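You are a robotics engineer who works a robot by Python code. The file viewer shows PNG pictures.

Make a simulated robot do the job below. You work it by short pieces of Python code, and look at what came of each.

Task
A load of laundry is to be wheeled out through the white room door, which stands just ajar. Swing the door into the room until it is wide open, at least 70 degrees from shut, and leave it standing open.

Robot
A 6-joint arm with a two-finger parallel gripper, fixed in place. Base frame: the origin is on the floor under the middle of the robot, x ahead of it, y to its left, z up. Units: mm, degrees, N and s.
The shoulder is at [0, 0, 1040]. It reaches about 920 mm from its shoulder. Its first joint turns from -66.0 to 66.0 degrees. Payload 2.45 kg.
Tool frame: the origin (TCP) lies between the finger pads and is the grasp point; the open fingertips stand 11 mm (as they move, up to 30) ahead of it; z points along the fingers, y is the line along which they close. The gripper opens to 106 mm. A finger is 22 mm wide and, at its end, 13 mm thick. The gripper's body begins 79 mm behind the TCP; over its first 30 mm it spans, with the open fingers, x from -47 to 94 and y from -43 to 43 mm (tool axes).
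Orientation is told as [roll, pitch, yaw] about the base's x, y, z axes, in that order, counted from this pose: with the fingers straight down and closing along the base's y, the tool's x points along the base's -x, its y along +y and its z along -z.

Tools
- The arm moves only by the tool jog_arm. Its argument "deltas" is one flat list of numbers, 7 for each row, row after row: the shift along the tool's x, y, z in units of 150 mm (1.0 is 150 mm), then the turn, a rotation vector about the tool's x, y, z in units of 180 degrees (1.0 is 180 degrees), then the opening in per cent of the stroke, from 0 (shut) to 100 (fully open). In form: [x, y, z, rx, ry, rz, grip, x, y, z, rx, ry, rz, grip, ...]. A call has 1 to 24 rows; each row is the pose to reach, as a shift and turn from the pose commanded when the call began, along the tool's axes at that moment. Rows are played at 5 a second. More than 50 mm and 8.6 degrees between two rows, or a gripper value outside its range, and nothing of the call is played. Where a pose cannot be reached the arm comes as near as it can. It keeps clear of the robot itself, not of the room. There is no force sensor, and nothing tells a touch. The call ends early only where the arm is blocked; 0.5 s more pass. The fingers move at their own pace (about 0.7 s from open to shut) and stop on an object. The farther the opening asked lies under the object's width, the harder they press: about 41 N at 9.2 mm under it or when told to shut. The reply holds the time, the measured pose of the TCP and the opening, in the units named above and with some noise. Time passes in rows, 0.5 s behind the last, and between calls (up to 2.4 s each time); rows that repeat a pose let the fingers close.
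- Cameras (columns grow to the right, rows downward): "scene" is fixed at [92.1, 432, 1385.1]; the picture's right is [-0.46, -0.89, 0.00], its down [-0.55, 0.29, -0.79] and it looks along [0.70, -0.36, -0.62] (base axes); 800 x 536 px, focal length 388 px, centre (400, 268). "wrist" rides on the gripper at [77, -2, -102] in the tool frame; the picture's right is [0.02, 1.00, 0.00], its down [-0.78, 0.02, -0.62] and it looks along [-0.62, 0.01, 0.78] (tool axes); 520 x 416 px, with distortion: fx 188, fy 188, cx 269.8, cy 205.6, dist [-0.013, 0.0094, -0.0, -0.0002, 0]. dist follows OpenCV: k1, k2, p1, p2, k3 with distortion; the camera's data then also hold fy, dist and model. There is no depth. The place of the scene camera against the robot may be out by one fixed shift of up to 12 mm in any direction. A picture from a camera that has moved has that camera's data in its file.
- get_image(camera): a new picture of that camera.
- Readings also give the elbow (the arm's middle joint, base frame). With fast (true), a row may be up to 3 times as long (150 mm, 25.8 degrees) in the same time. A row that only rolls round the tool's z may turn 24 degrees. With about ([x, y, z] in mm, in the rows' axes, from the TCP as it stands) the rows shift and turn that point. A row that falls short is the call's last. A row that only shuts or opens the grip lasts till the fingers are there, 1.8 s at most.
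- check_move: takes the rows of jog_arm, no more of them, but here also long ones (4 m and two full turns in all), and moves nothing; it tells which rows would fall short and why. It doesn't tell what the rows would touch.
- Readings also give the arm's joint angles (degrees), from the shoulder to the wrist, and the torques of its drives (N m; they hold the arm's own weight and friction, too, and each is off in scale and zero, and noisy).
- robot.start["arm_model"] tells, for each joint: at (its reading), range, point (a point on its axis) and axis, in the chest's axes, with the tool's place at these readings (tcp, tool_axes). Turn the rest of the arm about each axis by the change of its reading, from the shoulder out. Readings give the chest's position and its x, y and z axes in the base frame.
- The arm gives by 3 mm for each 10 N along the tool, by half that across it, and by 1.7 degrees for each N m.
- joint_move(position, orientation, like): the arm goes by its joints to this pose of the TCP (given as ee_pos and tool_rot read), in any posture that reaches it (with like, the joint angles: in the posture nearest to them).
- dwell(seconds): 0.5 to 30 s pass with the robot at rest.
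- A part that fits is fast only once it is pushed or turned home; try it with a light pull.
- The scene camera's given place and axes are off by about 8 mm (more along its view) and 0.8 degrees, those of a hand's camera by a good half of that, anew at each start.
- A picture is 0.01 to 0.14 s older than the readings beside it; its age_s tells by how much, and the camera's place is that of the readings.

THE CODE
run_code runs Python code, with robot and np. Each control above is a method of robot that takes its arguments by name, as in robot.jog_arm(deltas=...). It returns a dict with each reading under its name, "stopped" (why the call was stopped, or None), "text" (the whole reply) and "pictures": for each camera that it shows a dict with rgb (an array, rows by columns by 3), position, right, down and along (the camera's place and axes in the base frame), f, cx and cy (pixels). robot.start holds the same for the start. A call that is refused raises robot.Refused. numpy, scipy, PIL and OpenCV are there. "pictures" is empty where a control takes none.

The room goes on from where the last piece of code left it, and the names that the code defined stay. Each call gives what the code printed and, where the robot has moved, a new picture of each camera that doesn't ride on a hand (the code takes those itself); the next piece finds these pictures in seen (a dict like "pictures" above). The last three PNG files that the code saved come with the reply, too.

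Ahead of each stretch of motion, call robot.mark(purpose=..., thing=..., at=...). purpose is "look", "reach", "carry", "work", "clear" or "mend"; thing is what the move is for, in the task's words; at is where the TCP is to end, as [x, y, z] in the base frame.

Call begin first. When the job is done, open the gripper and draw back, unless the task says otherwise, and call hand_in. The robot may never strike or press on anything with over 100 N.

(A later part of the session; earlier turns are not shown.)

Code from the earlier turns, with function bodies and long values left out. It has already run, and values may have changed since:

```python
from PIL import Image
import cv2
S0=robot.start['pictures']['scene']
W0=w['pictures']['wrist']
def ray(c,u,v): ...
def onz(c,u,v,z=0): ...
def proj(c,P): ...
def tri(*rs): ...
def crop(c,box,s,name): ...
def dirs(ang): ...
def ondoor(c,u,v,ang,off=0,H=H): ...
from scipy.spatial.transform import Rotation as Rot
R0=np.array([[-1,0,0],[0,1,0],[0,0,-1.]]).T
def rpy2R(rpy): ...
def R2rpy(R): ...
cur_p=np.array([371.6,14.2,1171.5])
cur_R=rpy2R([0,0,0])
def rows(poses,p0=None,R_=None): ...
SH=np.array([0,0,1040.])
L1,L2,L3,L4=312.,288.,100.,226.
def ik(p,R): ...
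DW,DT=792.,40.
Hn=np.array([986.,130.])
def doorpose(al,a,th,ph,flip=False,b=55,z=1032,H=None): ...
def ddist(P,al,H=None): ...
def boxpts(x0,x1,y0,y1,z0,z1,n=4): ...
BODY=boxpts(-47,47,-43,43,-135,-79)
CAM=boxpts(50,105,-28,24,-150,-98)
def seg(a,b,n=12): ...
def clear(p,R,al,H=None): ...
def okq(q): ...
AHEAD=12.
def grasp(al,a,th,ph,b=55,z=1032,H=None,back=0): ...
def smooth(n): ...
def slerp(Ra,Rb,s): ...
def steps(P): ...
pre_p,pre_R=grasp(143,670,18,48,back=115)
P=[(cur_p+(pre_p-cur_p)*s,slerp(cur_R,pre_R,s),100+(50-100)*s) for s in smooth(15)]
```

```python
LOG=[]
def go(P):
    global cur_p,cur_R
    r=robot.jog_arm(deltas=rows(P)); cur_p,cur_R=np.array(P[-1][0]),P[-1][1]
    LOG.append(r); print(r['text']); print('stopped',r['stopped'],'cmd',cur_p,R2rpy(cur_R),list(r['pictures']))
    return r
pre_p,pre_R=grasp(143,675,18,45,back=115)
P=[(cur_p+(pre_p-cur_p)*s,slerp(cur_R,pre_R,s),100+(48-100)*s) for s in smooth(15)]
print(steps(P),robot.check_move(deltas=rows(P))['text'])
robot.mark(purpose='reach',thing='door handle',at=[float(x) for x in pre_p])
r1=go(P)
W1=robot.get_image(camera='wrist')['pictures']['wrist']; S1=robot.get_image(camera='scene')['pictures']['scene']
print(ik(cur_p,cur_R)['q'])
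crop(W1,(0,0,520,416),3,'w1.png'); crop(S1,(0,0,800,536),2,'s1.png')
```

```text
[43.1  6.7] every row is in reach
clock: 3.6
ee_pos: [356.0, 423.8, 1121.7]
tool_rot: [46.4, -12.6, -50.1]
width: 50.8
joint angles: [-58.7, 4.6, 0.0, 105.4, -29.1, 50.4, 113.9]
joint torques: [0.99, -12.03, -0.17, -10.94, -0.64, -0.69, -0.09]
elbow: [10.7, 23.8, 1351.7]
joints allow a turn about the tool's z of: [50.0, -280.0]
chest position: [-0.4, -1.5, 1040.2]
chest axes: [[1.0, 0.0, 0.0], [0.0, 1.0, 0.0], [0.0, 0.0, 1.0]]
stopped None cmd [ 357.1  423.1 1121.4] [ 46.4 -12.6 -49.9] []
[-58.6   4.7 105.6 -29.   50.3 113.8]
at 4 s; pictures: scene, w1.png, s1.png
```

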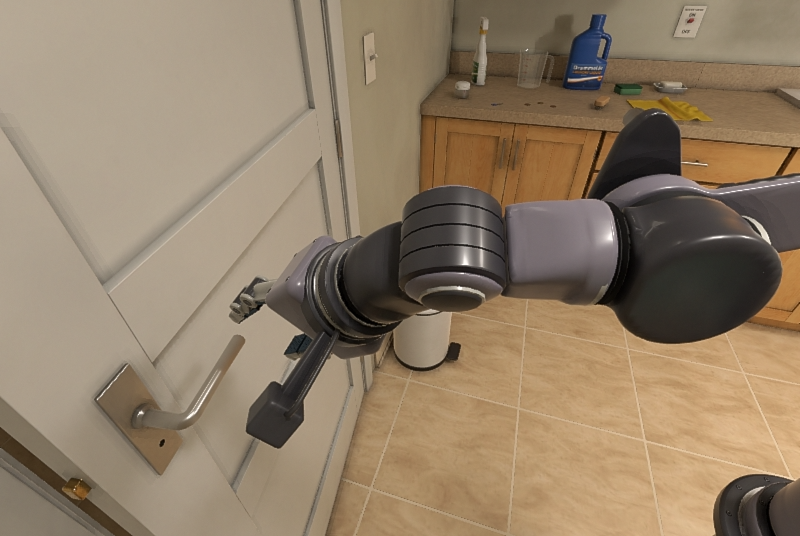

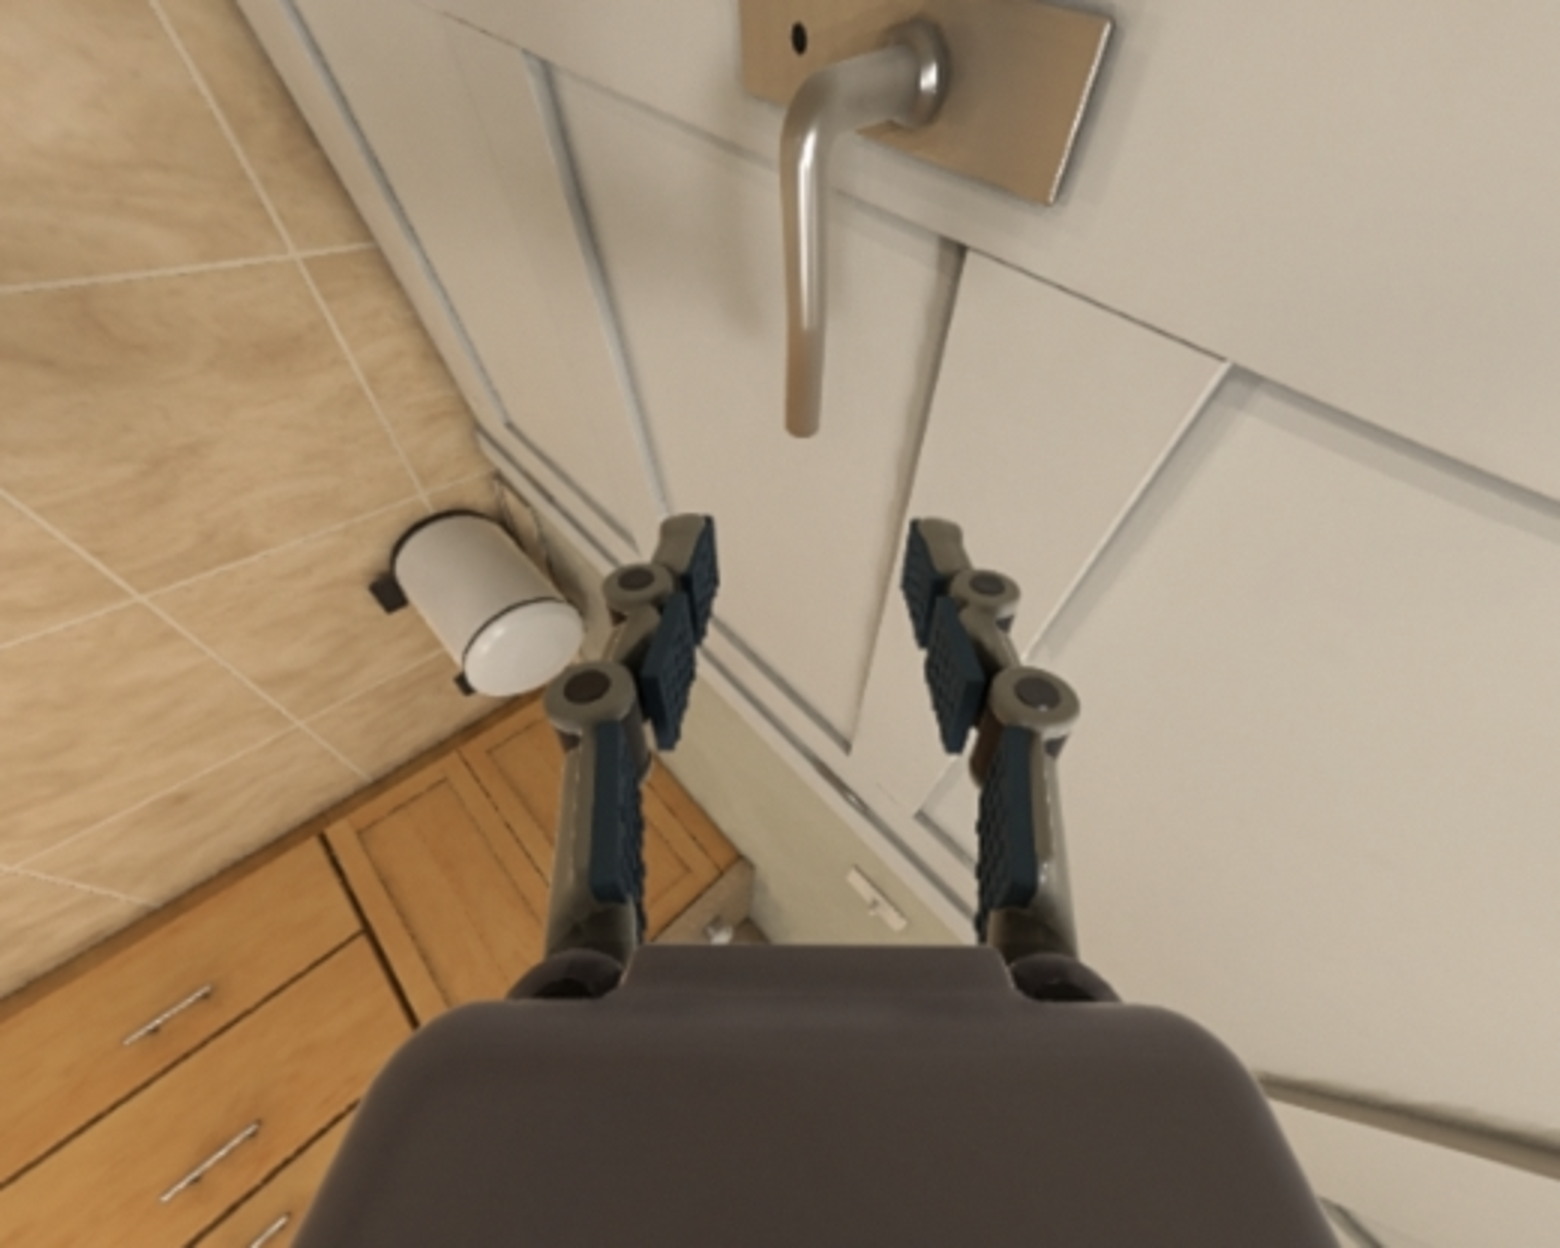

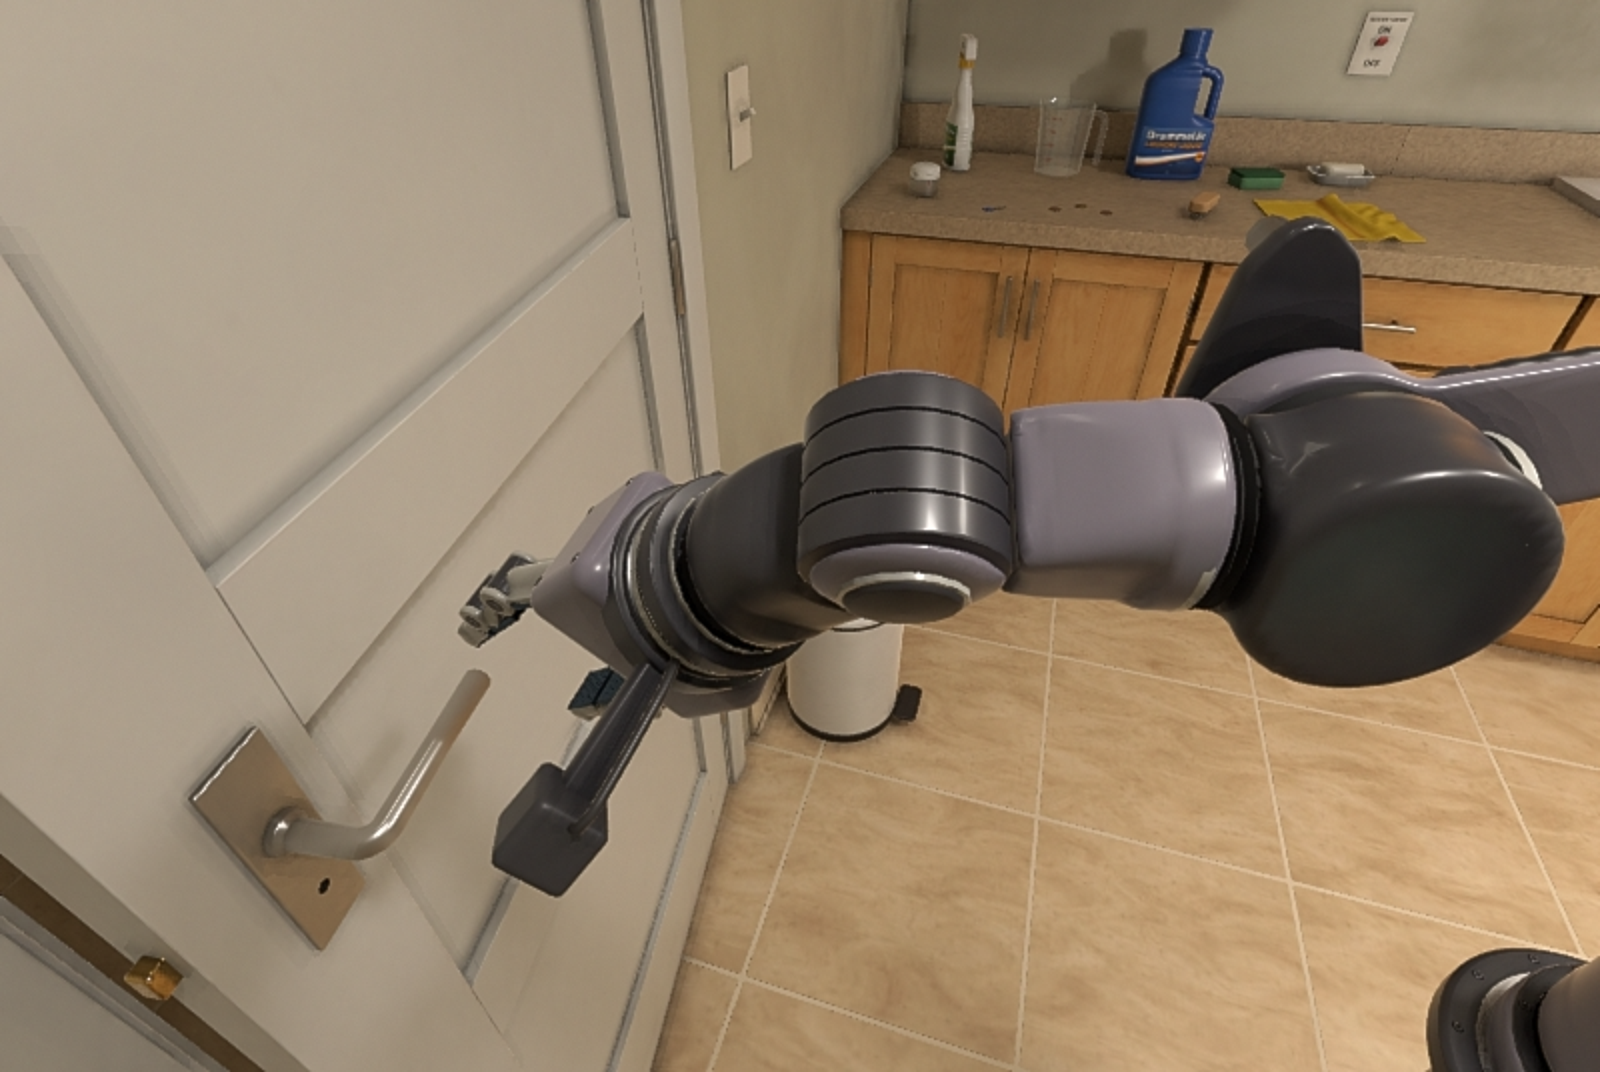

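```python
from PIL import ImageDraw
def sheet(items,name,half=12,s=10,cols=6):
    n=len(items); rws=(n+cols-1)//cols; T=(2*half+1)*s
    im=Image.new('RGB',(cols*(T+4),rws*(T+4)),'white')
    for i,(lab,c,(u,v)) in enumerate(items):
        M=np.array([[1/s,0,u-(T-1)/2/s],[0,1/s,v-(T-1)/2/s]])
        t=cv2.warpAffine(c['rgb'],M,(T,T),flags=cv2.INTER_CUBIC|cv2.WARP_INVERSE_MAP,borderMode=cv2.BORDER_REPLICATE).astype(float)
        lo,hi=np.percentile(t,[0.5,99.5]); t=np.clip((t-lo)/(hi-lo+1e-6)*255,0,255).astype(np.uint8)
        t=Image.fromarray(t); d=ImageDraw.Draw(t); m=T//2
        for a,b in [((m-18,m),(m-6,m)),((m+6,m),(m+18,m)),((m,m-18),(m,m-6)),((m,m+6),(m,m+18))]: d.line([a,b],fill='red')
        d.text((3,3),lab,fill='lime'); im.paste(t,((i%cols)*(T+4),(i//cols)*(T+4)))
    im.save(name)
def sc(d,s,o=(0,0)): return {k:np.array([(u+.5)/s-.5+o[0],(v+.5)/s-.5+o[1]]) for k,(u,v) in d.items()}
oS=sc(dict(p1=(190,799),p2=(255,726),p3=(365,884),key=(324,886),mlf=(305,725),muf=(216,588),mlh=(642,314),muh=(630,217),luf=(471,985),luh=(676,545),blh=(706,771),t2=(743,979),t1=(820,758),t3=(1037,817),t5=(1052,655),t4=(1290,881),t6=(1016,1068),t8=(1255,697),tip=(478,682),hk=(676,277),sw=(748,112)),2)
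oW1=sc(dict(p2=(1052,204),p1=(1113,18),p3=(745,95),key=(799,38),mlf=(967,249),muf=(1228,361),mlh=(850,753),muh=(917,815),luf=(526,52),blh=(508,424),t2=(297,256),t1=(426,495),t3=(140,597),t5=(303,722),tip=(802,428),hk=(850,795),sw=(873,908)),3)
oW0=sc(dict(fb=(517,292),hb=(138,686),blh=(197,702),blf=(510,388),llf=(733,474),luf=(835,511),t2=(237,494),t1=(39,667),t6=(37,243),t7=(508,255)),4,(250,0))
oW0.update(sc(dict(t3=(421,242),t4=(278,113),t5=(350,331),t8=(220,237),luh=(627,470),mlh=(668,632)),2))
sheet([(k,S0,v) for k,v in oS.items()],'a.png'); sheet([(k,W1,v) for k,v in oW1.items()],'b.png'); sheet([(k,W0,v) for k,v in oW0.items()],'c.png')
```

```text
at 4 s; pictures: a.png, b.png, c.png
```

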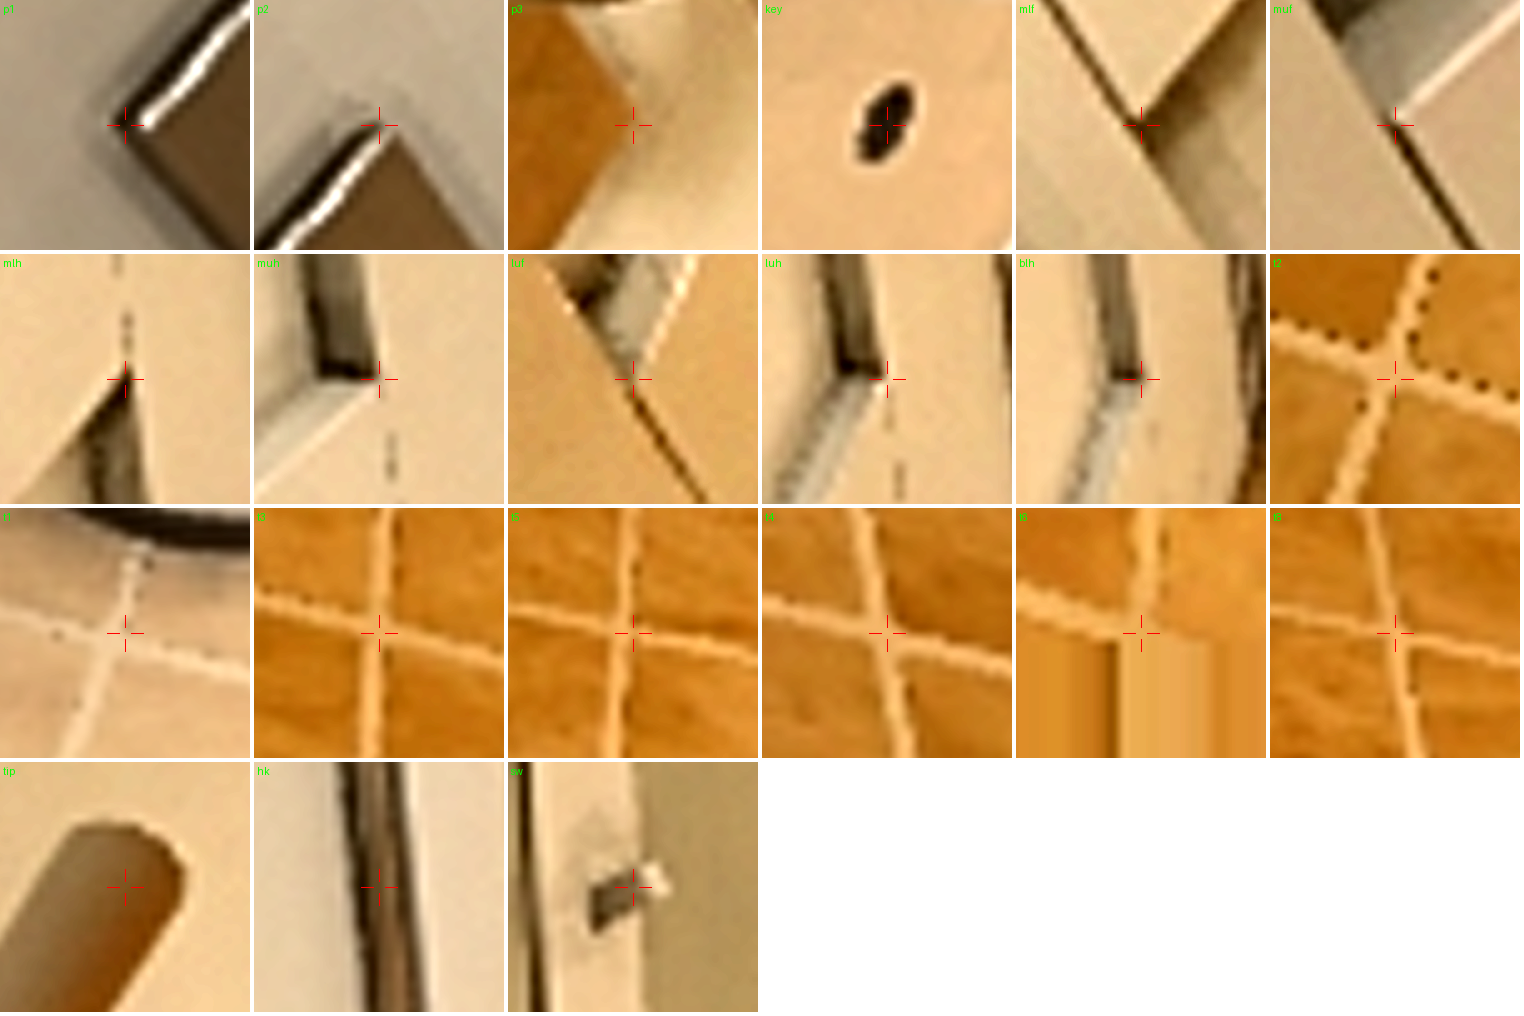

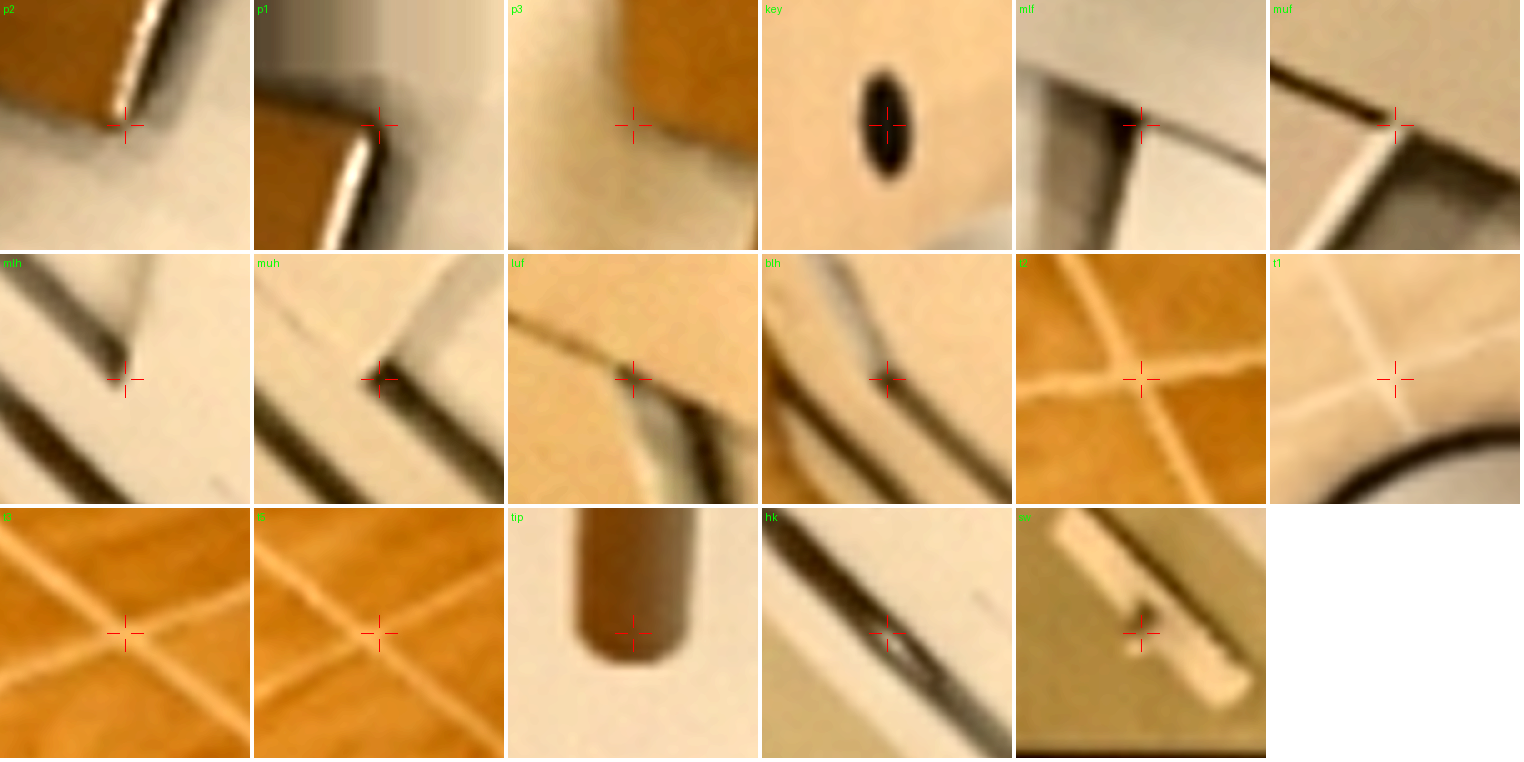

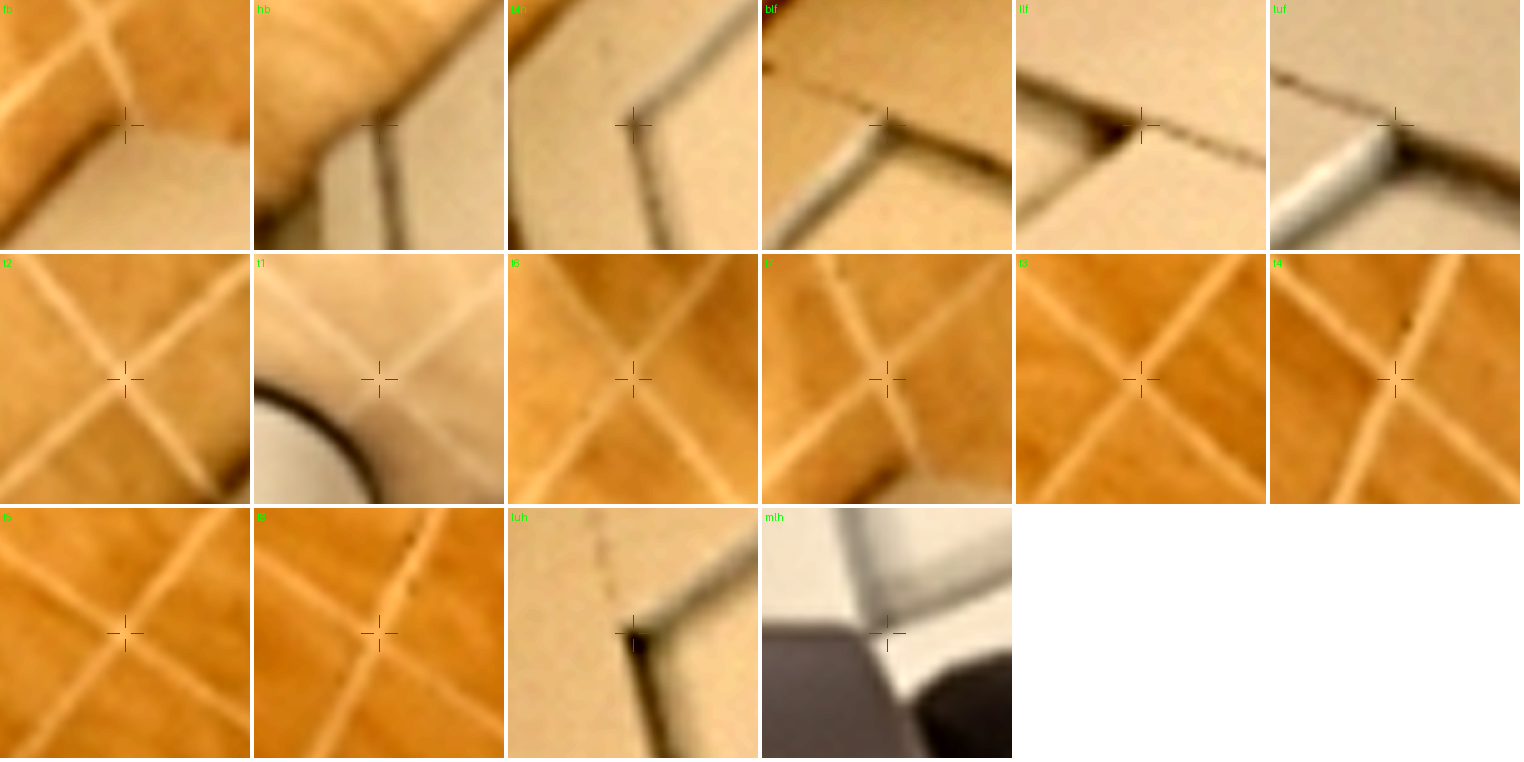

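```python
from scipy.optimize import least_squares
for k,d in dict(p1=(1.5,.3),p2=(.3,.8),p3=(-.3,-.3),mlf=(-.3,0),mlh=(.2,-.7),t1=(-1.8,1),t5=(-1,-.3),t4=(-.4,0),t2=(-.3,-.5),t6=(0,.5)).items(): oS[k]=oS[k]+d
for k,d in dict(p1=(-1.3,.3),p2=(-.8,0),mlh=(-.5,.3),muh=(-1.2,0),luf=(-1.8,-.8),blh=(-.8,.2),t2=(-1,0),t1=(-.8,0),t5=(-.6,.3),hk=(1,1.5)).items(): oW1[k]=oW1[k]+d
for k,d in dict(luh=(-.5,-.3),luf=(0,.3),t7=(-.5,-.3)).items(): oW0[k]=oW0[k]+d
oW0.pop('mlh',None); oS.pop('sw',None); oW1.pop('sw',None)
TI=dict(t1=(0,0),t2=(1,0),t7=(2,0),t3=(0,1),t6=(1,1),t5=(-1,1),t4=(0,2),t8=(-1,2))
def adj(c,dp,dr,local=True):
    M=np.array([c['right'],c['down'],c['along']],float).T
    U,_,Vt=np.linalg.svd(M); M=U@Vt
    M2=M@Rot.from_rotvec(np.radians(dr)).as_matrix(); o=dict(c)
    o.update(position=np.array(c['position'])+M@dp,right=M2[:,0],down=M2[:,1],along=M2[:,2]); return o
init=dict(hx=986,hy=130,al=143,tx=950,ty=-58,ta=135,ts=452,ah=110,af=682,zb=220,zll=560,zlu=660,zml=1070,zmu=1170,pa1=752,pa2=712,pz1=1088,pz2=941,pb=4,ka=732,kz=970,W=792,z0=10,ta_=628,tb=55,tz=1032,hb=6,hz=1050)
names=list(init)
def model(x):
    m=dict(zip(names,x)); e,n=dirs(m['al']); O=np.array([m['hx'],m['hy'],0]); Z=np.array([0,0,1.])
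    D=lambda a,b,z:O+a*e+b*n+z*Z
    F=dict(p1=D(m['pa1'],m['pb'],m['pz1']),p2=D(m['pa2'],m['pb'],m['pz1']),p3=D(m['pa2'],m['pb'],m['pz2']),key=D(m['ka'],m['pb'],m['kz']),
      mlf=D(m['af'],0,m['zml']),muf=D(m['af'],0,m['zmu']),mlh=D(m['ah'],0,m['zml']),muh=D(m['ah'],0,m['zmu']),luf=D(m['af'],0,m['zlu']),luh=D(m['ah'],0,m['zlu']),
      llf=D(m['af'],0,m['zll']),blh=D(m['ah'],0,m['zb']),blf=D(m['af'],0,m['zb']),fb=D(m['W'],0,m['z0']),hb=D(0,0,m['z0']),tip=D(m['ta_'],m['tb'],m['tz']),hk=D(0,m['hb'],m['hz']))
    A,B=dirs(m['ta'])
    for k,(i,j) in TI.items(): F[k]=np.array([m['tx'],m['ty'],0])+m['ts']*(i*A+j*B)
    y=x[len(names):]
    cs=adj(S0,y[0:3],y[3:6]); c0=adj(W0,y[6:9]+y[12:15],y[9:12]+y[15:18]); c1=adj(W1,y[6:9]+y[18:21],y[9:12]+y[21:24])
    return m,F,cs,c0,c1,y
def res(x):
    m,F,cs,c0,c1,y=model(x); r=[]
    for c,o,sg in [(cs,oS,.8),(c0,oW0,.6),(c1,oW1,.6)]:
        for k,uv in o.items(): r+=list((proj(c,F[k])-uv-(.5 if c is cs else 0))/(sg*(2 if k in('hk','tip','p3') else 1)))
    r+=list(y[0:3]/9)+list(y[3:6]/.6)+list(y[6:9]/3)+list(y[9:12]/.35)+list(y[12:15]/.7)+list(y[15:18]/.1)+list(y[18:21]/.7)+list(y[21:24]/.1)
    r+=[(m['z0']-10)/5,(m['hb']-6)/4,(m['pb']-4)/2]
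    return np.array(r)
x0=np.array(list(init.values())+[0]*24,float); sol=least_squares(res,x0)
m,F,cS,c0,c1,y=model(sol.x); sd=np.sqrt(np.diag(np.linalg.inv(sol.jac.T@sol.jac)))
print('rms',np.sqrt(np.mean(sol.fun**2)))
print({k:(round(v,1),round(s,1)) for (k,v),s in zip({k:float(v) for k,v in m.items()}.items(),map(float,sd))}); print(np.round(y,2).tolist())
for c,o in [(cS,oS),(c0,oW0),(c1,oW1)]: print({k:np.round(proj(c,F[k])-uv-(.5 if c is cS else 0),1).tolist() for k,uv in o.items()})
print('tip',F['tip'],'hinge',F['hk'])
p00=np.array([371.5,14.6,1171.1]); print('tips in S0',proj(cS,p00+R0@[0,59.5,11]),proj(cS,p00+R0@[0,-59.5,11]))
crop(S0,(530,110,680,220),8,'a.png'); crop(W1,(220,0,340,240),5,'b.png')
```

```text
rms 0.6026437160510086
{'hx': (983.1, 4.8), 'hy': (142.7, 3.7), 'al': (143.0, 0.2), 'tx': (953.4, 2.9), 'ty': (-46.8, 2.8), 'ta': (135.1, 0.2), 'ts': (448.5, 1.1), 'ah': (111.9, 5.0), 'af': (673.7, 5.1), 'zb': (210.4, 5.1), 'zll': (617.2, 3.9), 'zlu': (722.7, 2.8), 'zml': (1050.5, 2.4), 'zmu': (1150.0, 2.4), 'pa1': (737.1, 5.2), 'pa2': (696.4, 5.2), 'pz1': (1078.6, 2.5), 'pz2': (930.9, 3.4), 'pb': (3.3, 1.3), 'ka': (716.3, 5.2), 'kz': (962.7, 2.9), 'W': (781.6, 5.7), 'z0': (9.1, 4.4), 'ta_': (610.9, 9.9), 'tb': (60.8, 7.6), 'tz': (1025.5, 9.2), 'hb': (6.2, 2.7), 'hz': (1059.5, 3.9)}
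[1.76, 1.7, -1.75, -0.18, -0.38, 0.37, -0.07, 0.67, 0.04, -0.5, -0.0, -0.06, 0.02, 0.03, -0.01, 0.0, 0.05, -0.06, -0.03, 0.0, 0.01, -0.04, -0.05, 0.05]
{'p1': [-0.1, 0.4], 'p2': [0.6, -0.1], 'p3': [0.2, -1.2], 'key': [-0.3, -0.0], 'mlf': [0.0, 0.3], 'muf': [-0.1, -0.4], 'mlh': [-0.0, 0.1], 'muh': [-0.4, 0.7], 'luf': [0.1, 0.4], 'luh': [-0.5, 0.3], 'blh': [0.3, -0.1], 't2': [-0.1, -0.5], 't1': [0.7, -0.1], 't3': [-0.2, -0.2], 't5': [0.0, 0.2], 't4': [-0.2, 0.4], 't6': [-0.1, 0.1], 't8': [-0.1, 0.3], 'tip': [0.9, -0.4], 'hk': [0.2, -3.9]}
{'fb': [-0.2, -0.2], 'hb': [1.0, 0.4], 'blh': [-0.3, -0.5], 'blf': [0.1, -0.2], 'llf': [-0.0, 0.0], 'luf': [0.0, 0.3], 't2': [-0.2, 0.1], 't1': [0.6, 0.5], 't6': [-0.2, -0.6], 't7': [-0.1, -0.1], 't3': [-0.4, 0.2], 't4': [0.3, -0.1], 't5': [-0.1, -0.0], 't8': [-0.1, 0.5], 'luh': [-0.0, -0.1]}
{'p2': [-0.1, 0.1], 'p1': [0.2, 0.2], 'p3': [0.3, -2.0], 'key': [-0.1, 0.1], 'mlf': [0.1, -0.6], 'muf': [-0.3, 0.3], 'mlh': [0.5, 0.7], 'muh': [-0.0, 0.5], 'luf': [0.3, 0.1], 'blh': [-0.2, 0.6], 't2': [0.2, -0.5], 't1': [-0.3, -0.1], 't3': [0.4, 0.2], 't5': [-0.5, 0.1], 'tip': [0.4, -0.5], 'hk': [-2.6, -2.6]}
tip [ 458.4  461.5 1025.5] hinge [ 979.4  137.8 1059.5]
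tips in S0 [558.  198.5] [625.6 177.6]
at 4 s; pictures: a.png, b.png
```

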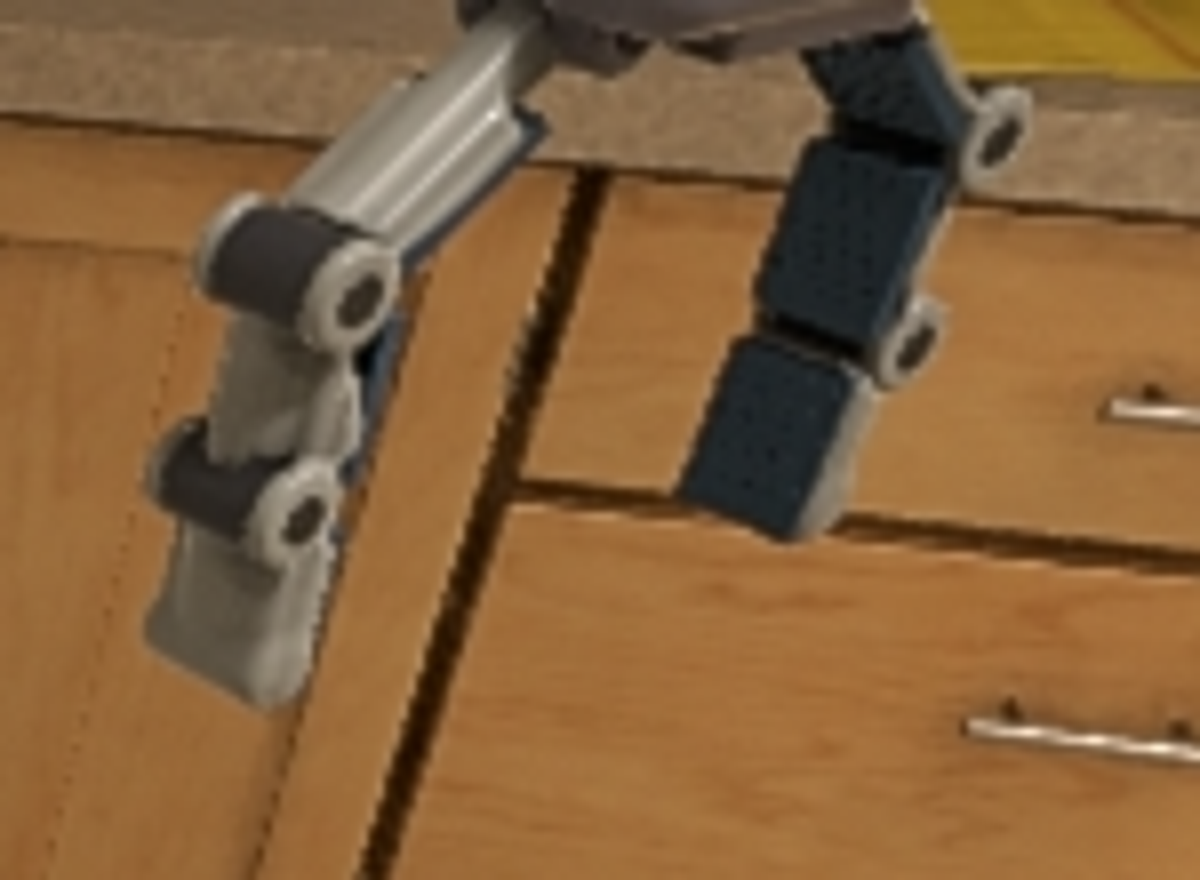

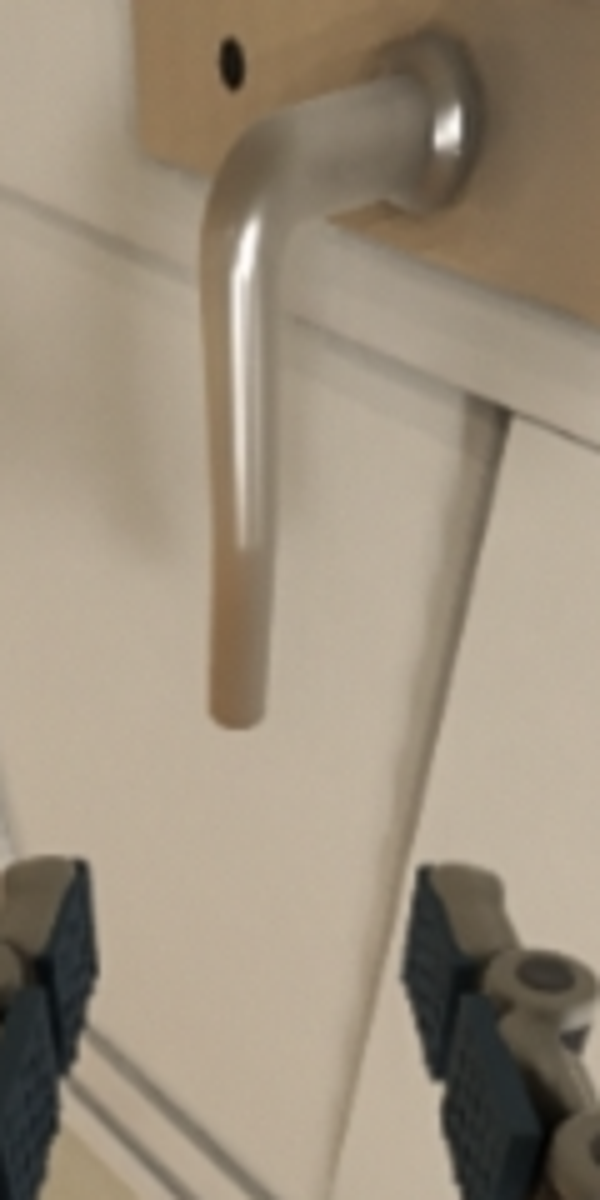

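```python
O=np.array([m['hx'],m['hy'],0]); e0,n0=dirs(m['al']); Z=np.array([0,0,1.])
def todoor(X): return np.array([(X-O)@e0,(X-O)@n0,X[2]])
def onplane(c,uv,nrm,val,orig=O):
    p,d=ray(c,*uv); return p+d*(val-(p-orig)@nrm)/(d@nrm)
an=716.6
for c,uv in [(cS,(145,417.5)),(cS,(165,419.5)),(cS,(178,421)),(c1,(301.1,27.1)),(c1,(288,31)),(c1,(279,34))]:
    print('neck',todoor(onplane(c,uv,e0,an)))
for z in [1018,1021,1024]:
    print('z',z)
    for c,uv in [(cS,(199,405)),(cS,(208,389)),(cS,(219,370)),(cS,(238.5,341)),(c1,(267.6,55)),(c1,(268,80)),(c1,(268,110)),(c1,(267,142))]:
        X=onplane(c,uv,Z,z,np.zeros(3)); print('  ',todoor(X),end='')
    print()
# width of the rod
for v in [55,70,80,95,110,130]:
    row=W1['rgb'][v,255:282].astype(int); print(v,(row[:,2]).tolist())
# pads in tool frame (x=+11 side edge)
pm=np.array(r1['ee_pos']); Rm=rpy2R(r1['tool_rot'])
for nme,uv in dict(Ltip=(238,172),Rtip=(304,173),Lend=(232,194),Rend=(311,194),Lmid=(218,225),Rmid=(323,226)).items():
    X=onplane(c1,uv,Rm[:,0],11,pm); print(nme,Rm.T@(X-pm))
# arm's size seen from the scene camera
k=ik(pm,Rm); u_=(k['wc']-SH)*[1,1,0]; u_/=np.linalg.norm(u_); v_=np.array([-u_[1],u_[0],0])
im=Image.fromarray(S1['rgb']).resize((1600,1072),Image.BICUBIC); d=ImageDraw.Draw(im)
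for P_,col in [(k['wc'],'red'),(k['p4'],'red')]+[(k['p4']+v_*s,'yellow') for s in (20,40,60)]+[(k['p4']+v_*s,'cyan') for s in (-20,-40,-60)]:
    x_,y_=proj(cS,P_)*2; d.ellipse([x_-4,y_-4,x_+4,y_+4],fill=col)
for s,col in [(30,'lime'),(45,'yellow')]:
    pts=[tuple(proj(cS,k['p4']+v_*s+36*(np.cos(t)*u_+np.sin(t)*Z))*2) for t in np.linspace(0,2*np.pi,40)]; d.line(pts,fill=col)
im.save('a.png')
```

```text
neck [ 716.6    7.9 1017.5]
neck [ 716.6   31.9 1020.3]
neck [ 716.6   47.  1021.6]
neck [ 716.6   13.2 1021.9]
neck [ 716.6   31.4 1021.4]
neck [ 716.6   43.7 1021.6]
z 1018
   [ 694.7   55.4 1018. ]   [ 675.1   54.1 1018. ]   [ 649.7   52.7 1018. ]   [ 605.7   53.8 1018. ]   [ 702.5   54.3 1018. ]   [ 680.8   53.5 1018. ]   [ 648.2   52.9 1018. ]   [ 602.7   54.2 1018. ]
z 1021
   [ 696.3   57.4 1021. ]   [ 676.8   56.1 1021. ]   [ 651.7   54.8 1021. ]   [ 608.    55.9 1021. ]   [ 703.9   57.3 1021. ]   [ 682.6   56.4 1021. ]   [ 650.6   55.9 1021. ]   [ 606.    57.1 1021. ]
z 1024
   [ 697.8   59.5 1024. ]   [ 678.5   58.2 1024. ]   [ 653.6   56.9 1024. ]   [ 610.3   57.9 1024. ]   [ 705.3   60.2 1024. ]   [ 684.4   59.4 1024. ]   [ 653.    58.9 1024. ]   [ 609.3   60.1 1024. ]
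55 [134, 132, 136, 136, 124, 99, 93, 94, 95, 98, 111, 174, 232, 223, 216, 162, 137, 115, 106, 108, 114, 122, 124, 125, 125, 124, 128]
70 [145, 147, 148, 149, 147, 132, 106, 99, 100, 101, 108, 160, 216, 195, 161, 146, 148, 123, 108, 110, 117, 124, 126, 125, 126, 129, 130]
80 [142, 144, 145, 146, 147, 140, 113, 97, 96, 96, 101, 136, 198, 198, 149, 139, 146, 124, 109, 111, 119, 129, 131, 132, 134, 136, 138]
95 [139, 140, 143, 144, 144, 142, 130, 102, 91, 92, 93, 112, 162, 185, 141, 128, 134, 119, 108, 108, 120, 131, 133, 132, 133, 138, 142]
110 [144, 144, 146, 149, 148, 149, 144, 116, 89, 83, 83, 86, 97, 104, 103, 102, 103, 105, 106, 114, 139, 152, 152, 150, 150, 151, 151]
130 [153, 153, 154, 154, 153, 152, 133, 96, 76, 72, 71, 74, 76, 79, 84, 89, 96, 100, 117, 151, 156, 154, 154, 154, 155, 154, 154]
Ltip [ 11.  -22.7  14.3]
Rtip [11.  23.5 14.7]
Lend [ 11.  -22.7 -12.2]
Rend [ 11.   24.  -10.7]
Lmid [ 11.  -25.4 -37.9]
Rmid [ 11.   25.2 -37.5]
at 4 s; pictures: a.png
```

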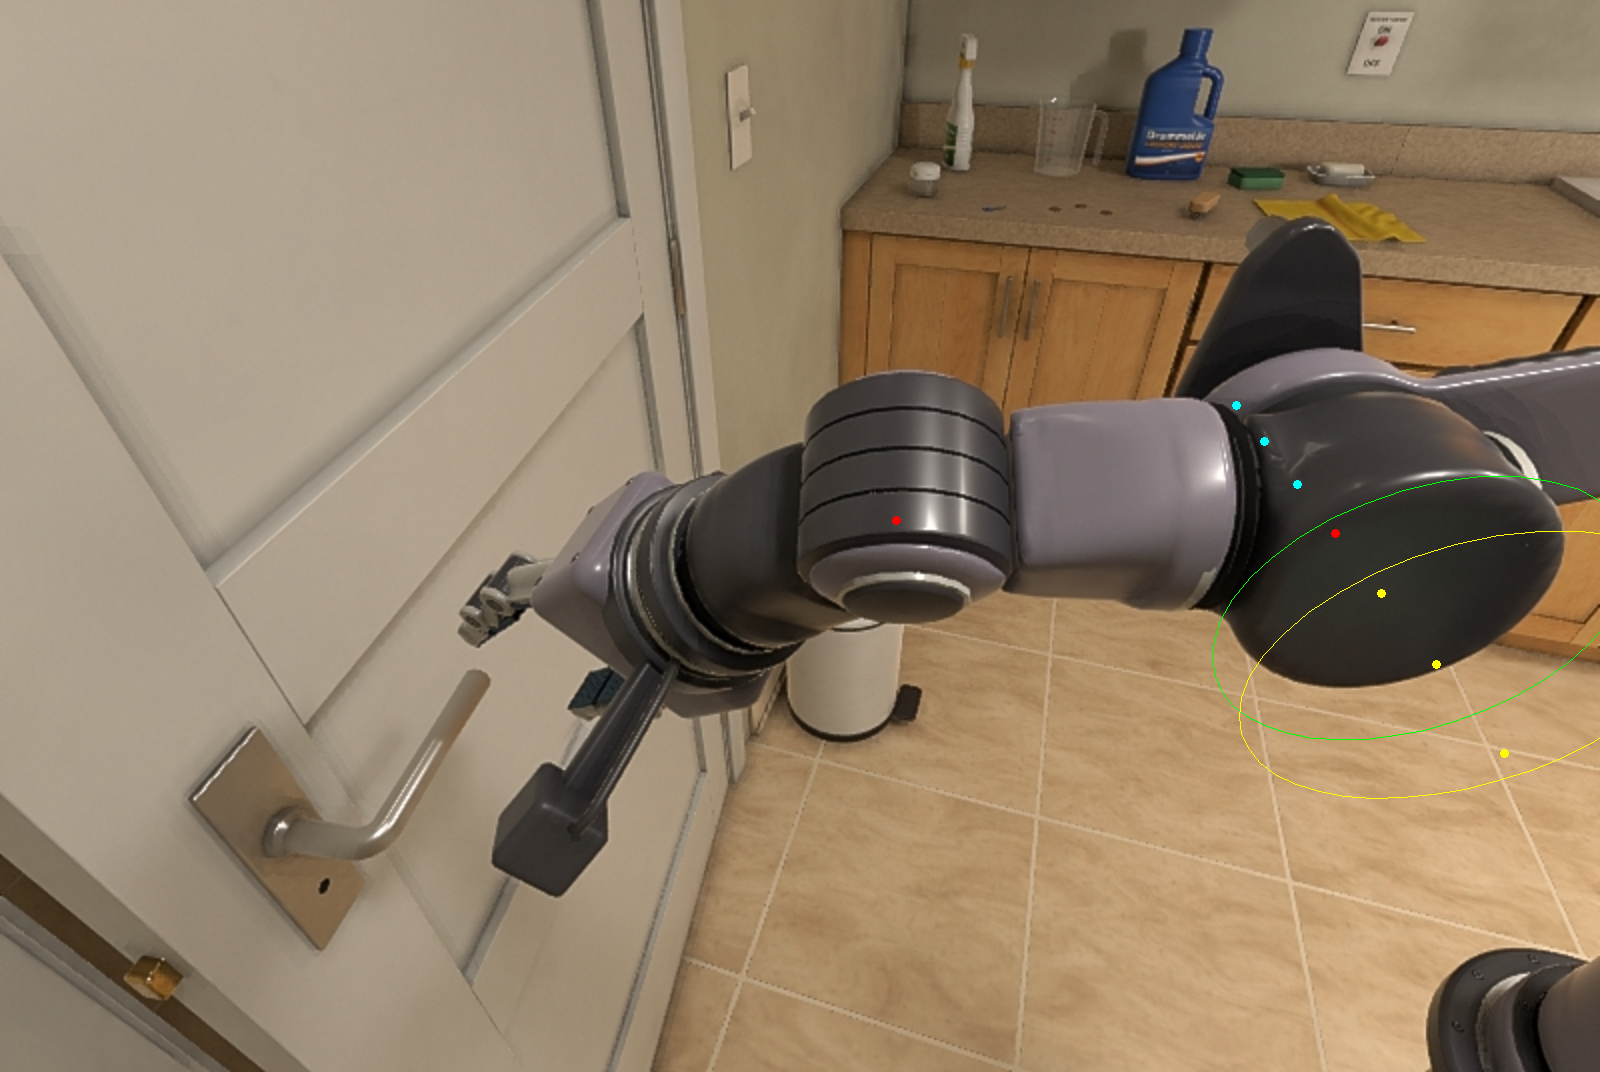

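```python
Hn=F['hk'][:2].copy(); DW=783.; AHEAD=4.; AG,BG,ZG,PH=675.,56.3-m['hb'],1021.,44.
AL0=m['al']
def TH(al):
    s=np.clip((al-AL0)/(213-AL0),0,1); return 20+(52-20)*(0.35*s+0.65*(3*s*s-2*s**3))
def G(al,back=0): return grasp(al,AG,TH(al),PH,BG,ZG,back=back)
for al in [143,150,160,170,180,188,195,200,205,209,212,214]:
    p,R=G(al); k,c=clear(p,R,al); print(al,round(TH(al)),p,k['q'],round(k['r']),{x:round(y) for x,y in c.items()})
gp,gR=G(AL0)
PA=[(cur_p+(gp-cur_p)*s,slerp(cur_R,gR,s),48+(38-48)*s) for s in smooth(8)]
print('in tool axes',cur_R.T@(gp-cur_p),steps(PA))
print(robot.check_move(deltas=rows(PA[-1:]+[(*G(al),7) for al in np.linspace(146,213,22)]))['text'])
```

```text
143 20 [ 407.5  502.7 1023.7] [-59.2  28.6 118.5 -31.3  52.3 115.3] 502 {'body': 62, 'cam': 79, 'wrist': 150, 'br': 150, 'fore': 250}
150 22 [ 367.2  430.4 1023.7] [-57.3  14.2 125.6 -26.9  48.5 106.5] 411 {'body': 61, 'cam': 77, 'wrist': 149, 'br': 149, 'fore': 248}
160 26 [ 325.5  319.8 1023.6] [-50.1  -6.9 128.6 -16.8  42.6  88.1] 288 {'body': 57, 'cam': 72, 'wrist': 144, 'br': 144, 'fore': 239}
170 31 [ 303.5  203.7 1023.5] [-29.1 -30.8 120.3  12.3  39.   46.1] 189 {'body': 52, 'cam': 65, 'wrist': 137, 'br': 137, 'fore': 215}
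180 37 [ 301.9   85.5 1023.3] [ 13.5 -35.4 119.4  49.8  62.7 -10.9] 170 {'body': 45, 'cam': 58, 'wrist': 130, 'br': 130, 'fore': 150}
188 42 [ 315.5   -8.2 1023.1] [ 38.5 -14.1 133.6  57.5  85.1 -31.6] 233 {'body': 40, 'cam': 52, 'wrist': 125, 'br': 99, 'fore': 100}
195 46 [ 338.1  -87.9 1023. ] [ 48.3   4.4 138.2  59.6  96.4 -40.3] 316 {'body': 36, 'cam': 47, 'wrist': 121, 'br': 75, 'fore': 73}
200 48 [ 360.  -142.9 1022.9] [ 51.5  15.6 136.5  60.6 101.8 -44.2] 382 {'body': 33, 'cam': 44, 'wrist': 119, 'br': 63, 'fore': 60}
205 50 [ 386.7 -195.8 1022.9] [ 52.9  26.2 132.   61.2 106.  -47. ] 452 {'body': 31, 'cam': 41, 'wrist': 117, 'br': 55, 'fore': 49}
209 51 [ 411.4 -236.3 1022.8] [ 53.2  34.8 126.6  61.5 109.  -48.9] 509 {'body': 30, 'cam': 40, 'wrist': 116, 'br': 49, 'fore': 41}
212 52 [ 431.7 -265.5 1022.8] [ 53.   41.6 121.4  61.5 111.1 -50.2] 553 {'body': 29, 'cam': 39, 'wrist': 116, 'br': 45, 'fore': 35}
214 52 [ 446.1 -284.4 1022.8] [ 52.8  46.6 117.2  61.4 112.5 -51. ] 583 {'body': 29, 'cam': 39, 'wrist': 116, 'br': 43, 'fore': 31}
in tool axes [ 49.   -3.  126.2] [25.9  0.4]
every row is in reach
at 4 s; pictures: scene
```

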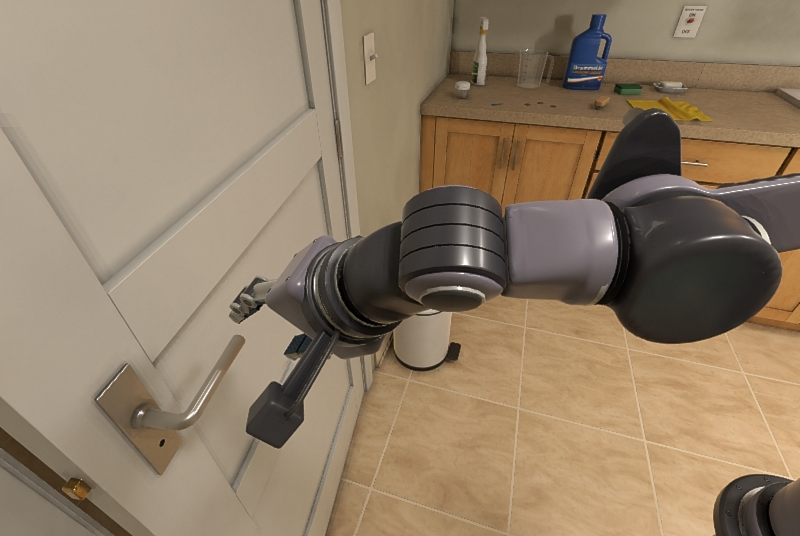

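```python
robot.mark(purpose='reach',thing='door handle',at=[float(x) for x in gp])
r2=go(PA)
W2=robot.get_image(camera='wrist')['pictures']['wrist']; S2=robot.get_image(camera='scene')['pictures']['scene']
c2=adj(W2,y[6:9],y[9:12])
im=Image.fromarray(W2['rgb']).resize((1560,1248),Image.BICUBIC); d=ImageDraw.Draw(im)
for P_ in [O+a*e0+56.3*n0+1021*Z for a in (608,640,675,700)]+[F[k] for k in('mlf','muf','p2','key','t1','t2')]:
    x_,y_=proj(c2,P_)*3+1; d.ellipse([x_-4,y_-4,x_+4,y_+4],fill='red')
im.save('a.png'); crop(S2,(50,250,400,536),4,'b.png')
```

```text
clock: 5.7
ee_pos: [408.7, 502.0, 1023.4]
tool_rot: [45.9, -14.0, -50.9]
width: 41.0
joint angles: [-59.0, 28.4, 0.0, 118.6, -30.9, 51.9, 114.8]
joint torques: [1.0, -17.16, -0.23, -9.81, -0.71, -0.69, -0.09]
elbow: [78.3, 128.8, 1311.9]
joints allow a turn about the tool's z of: [50.0, -280.0]
chest position: [-0.4, -1.5, 1040.2]
chest axes: [[1.0, 0.0, 0.0], [0.0, 1.0, 0.0], [0.0, 0.0, 1.0]]
stopped None cmd [ 407.3  502.4 1023.7] [ 45.8 -14.2 -51.2] []
at 6 s; pictures: scene, a.png, b.png
```

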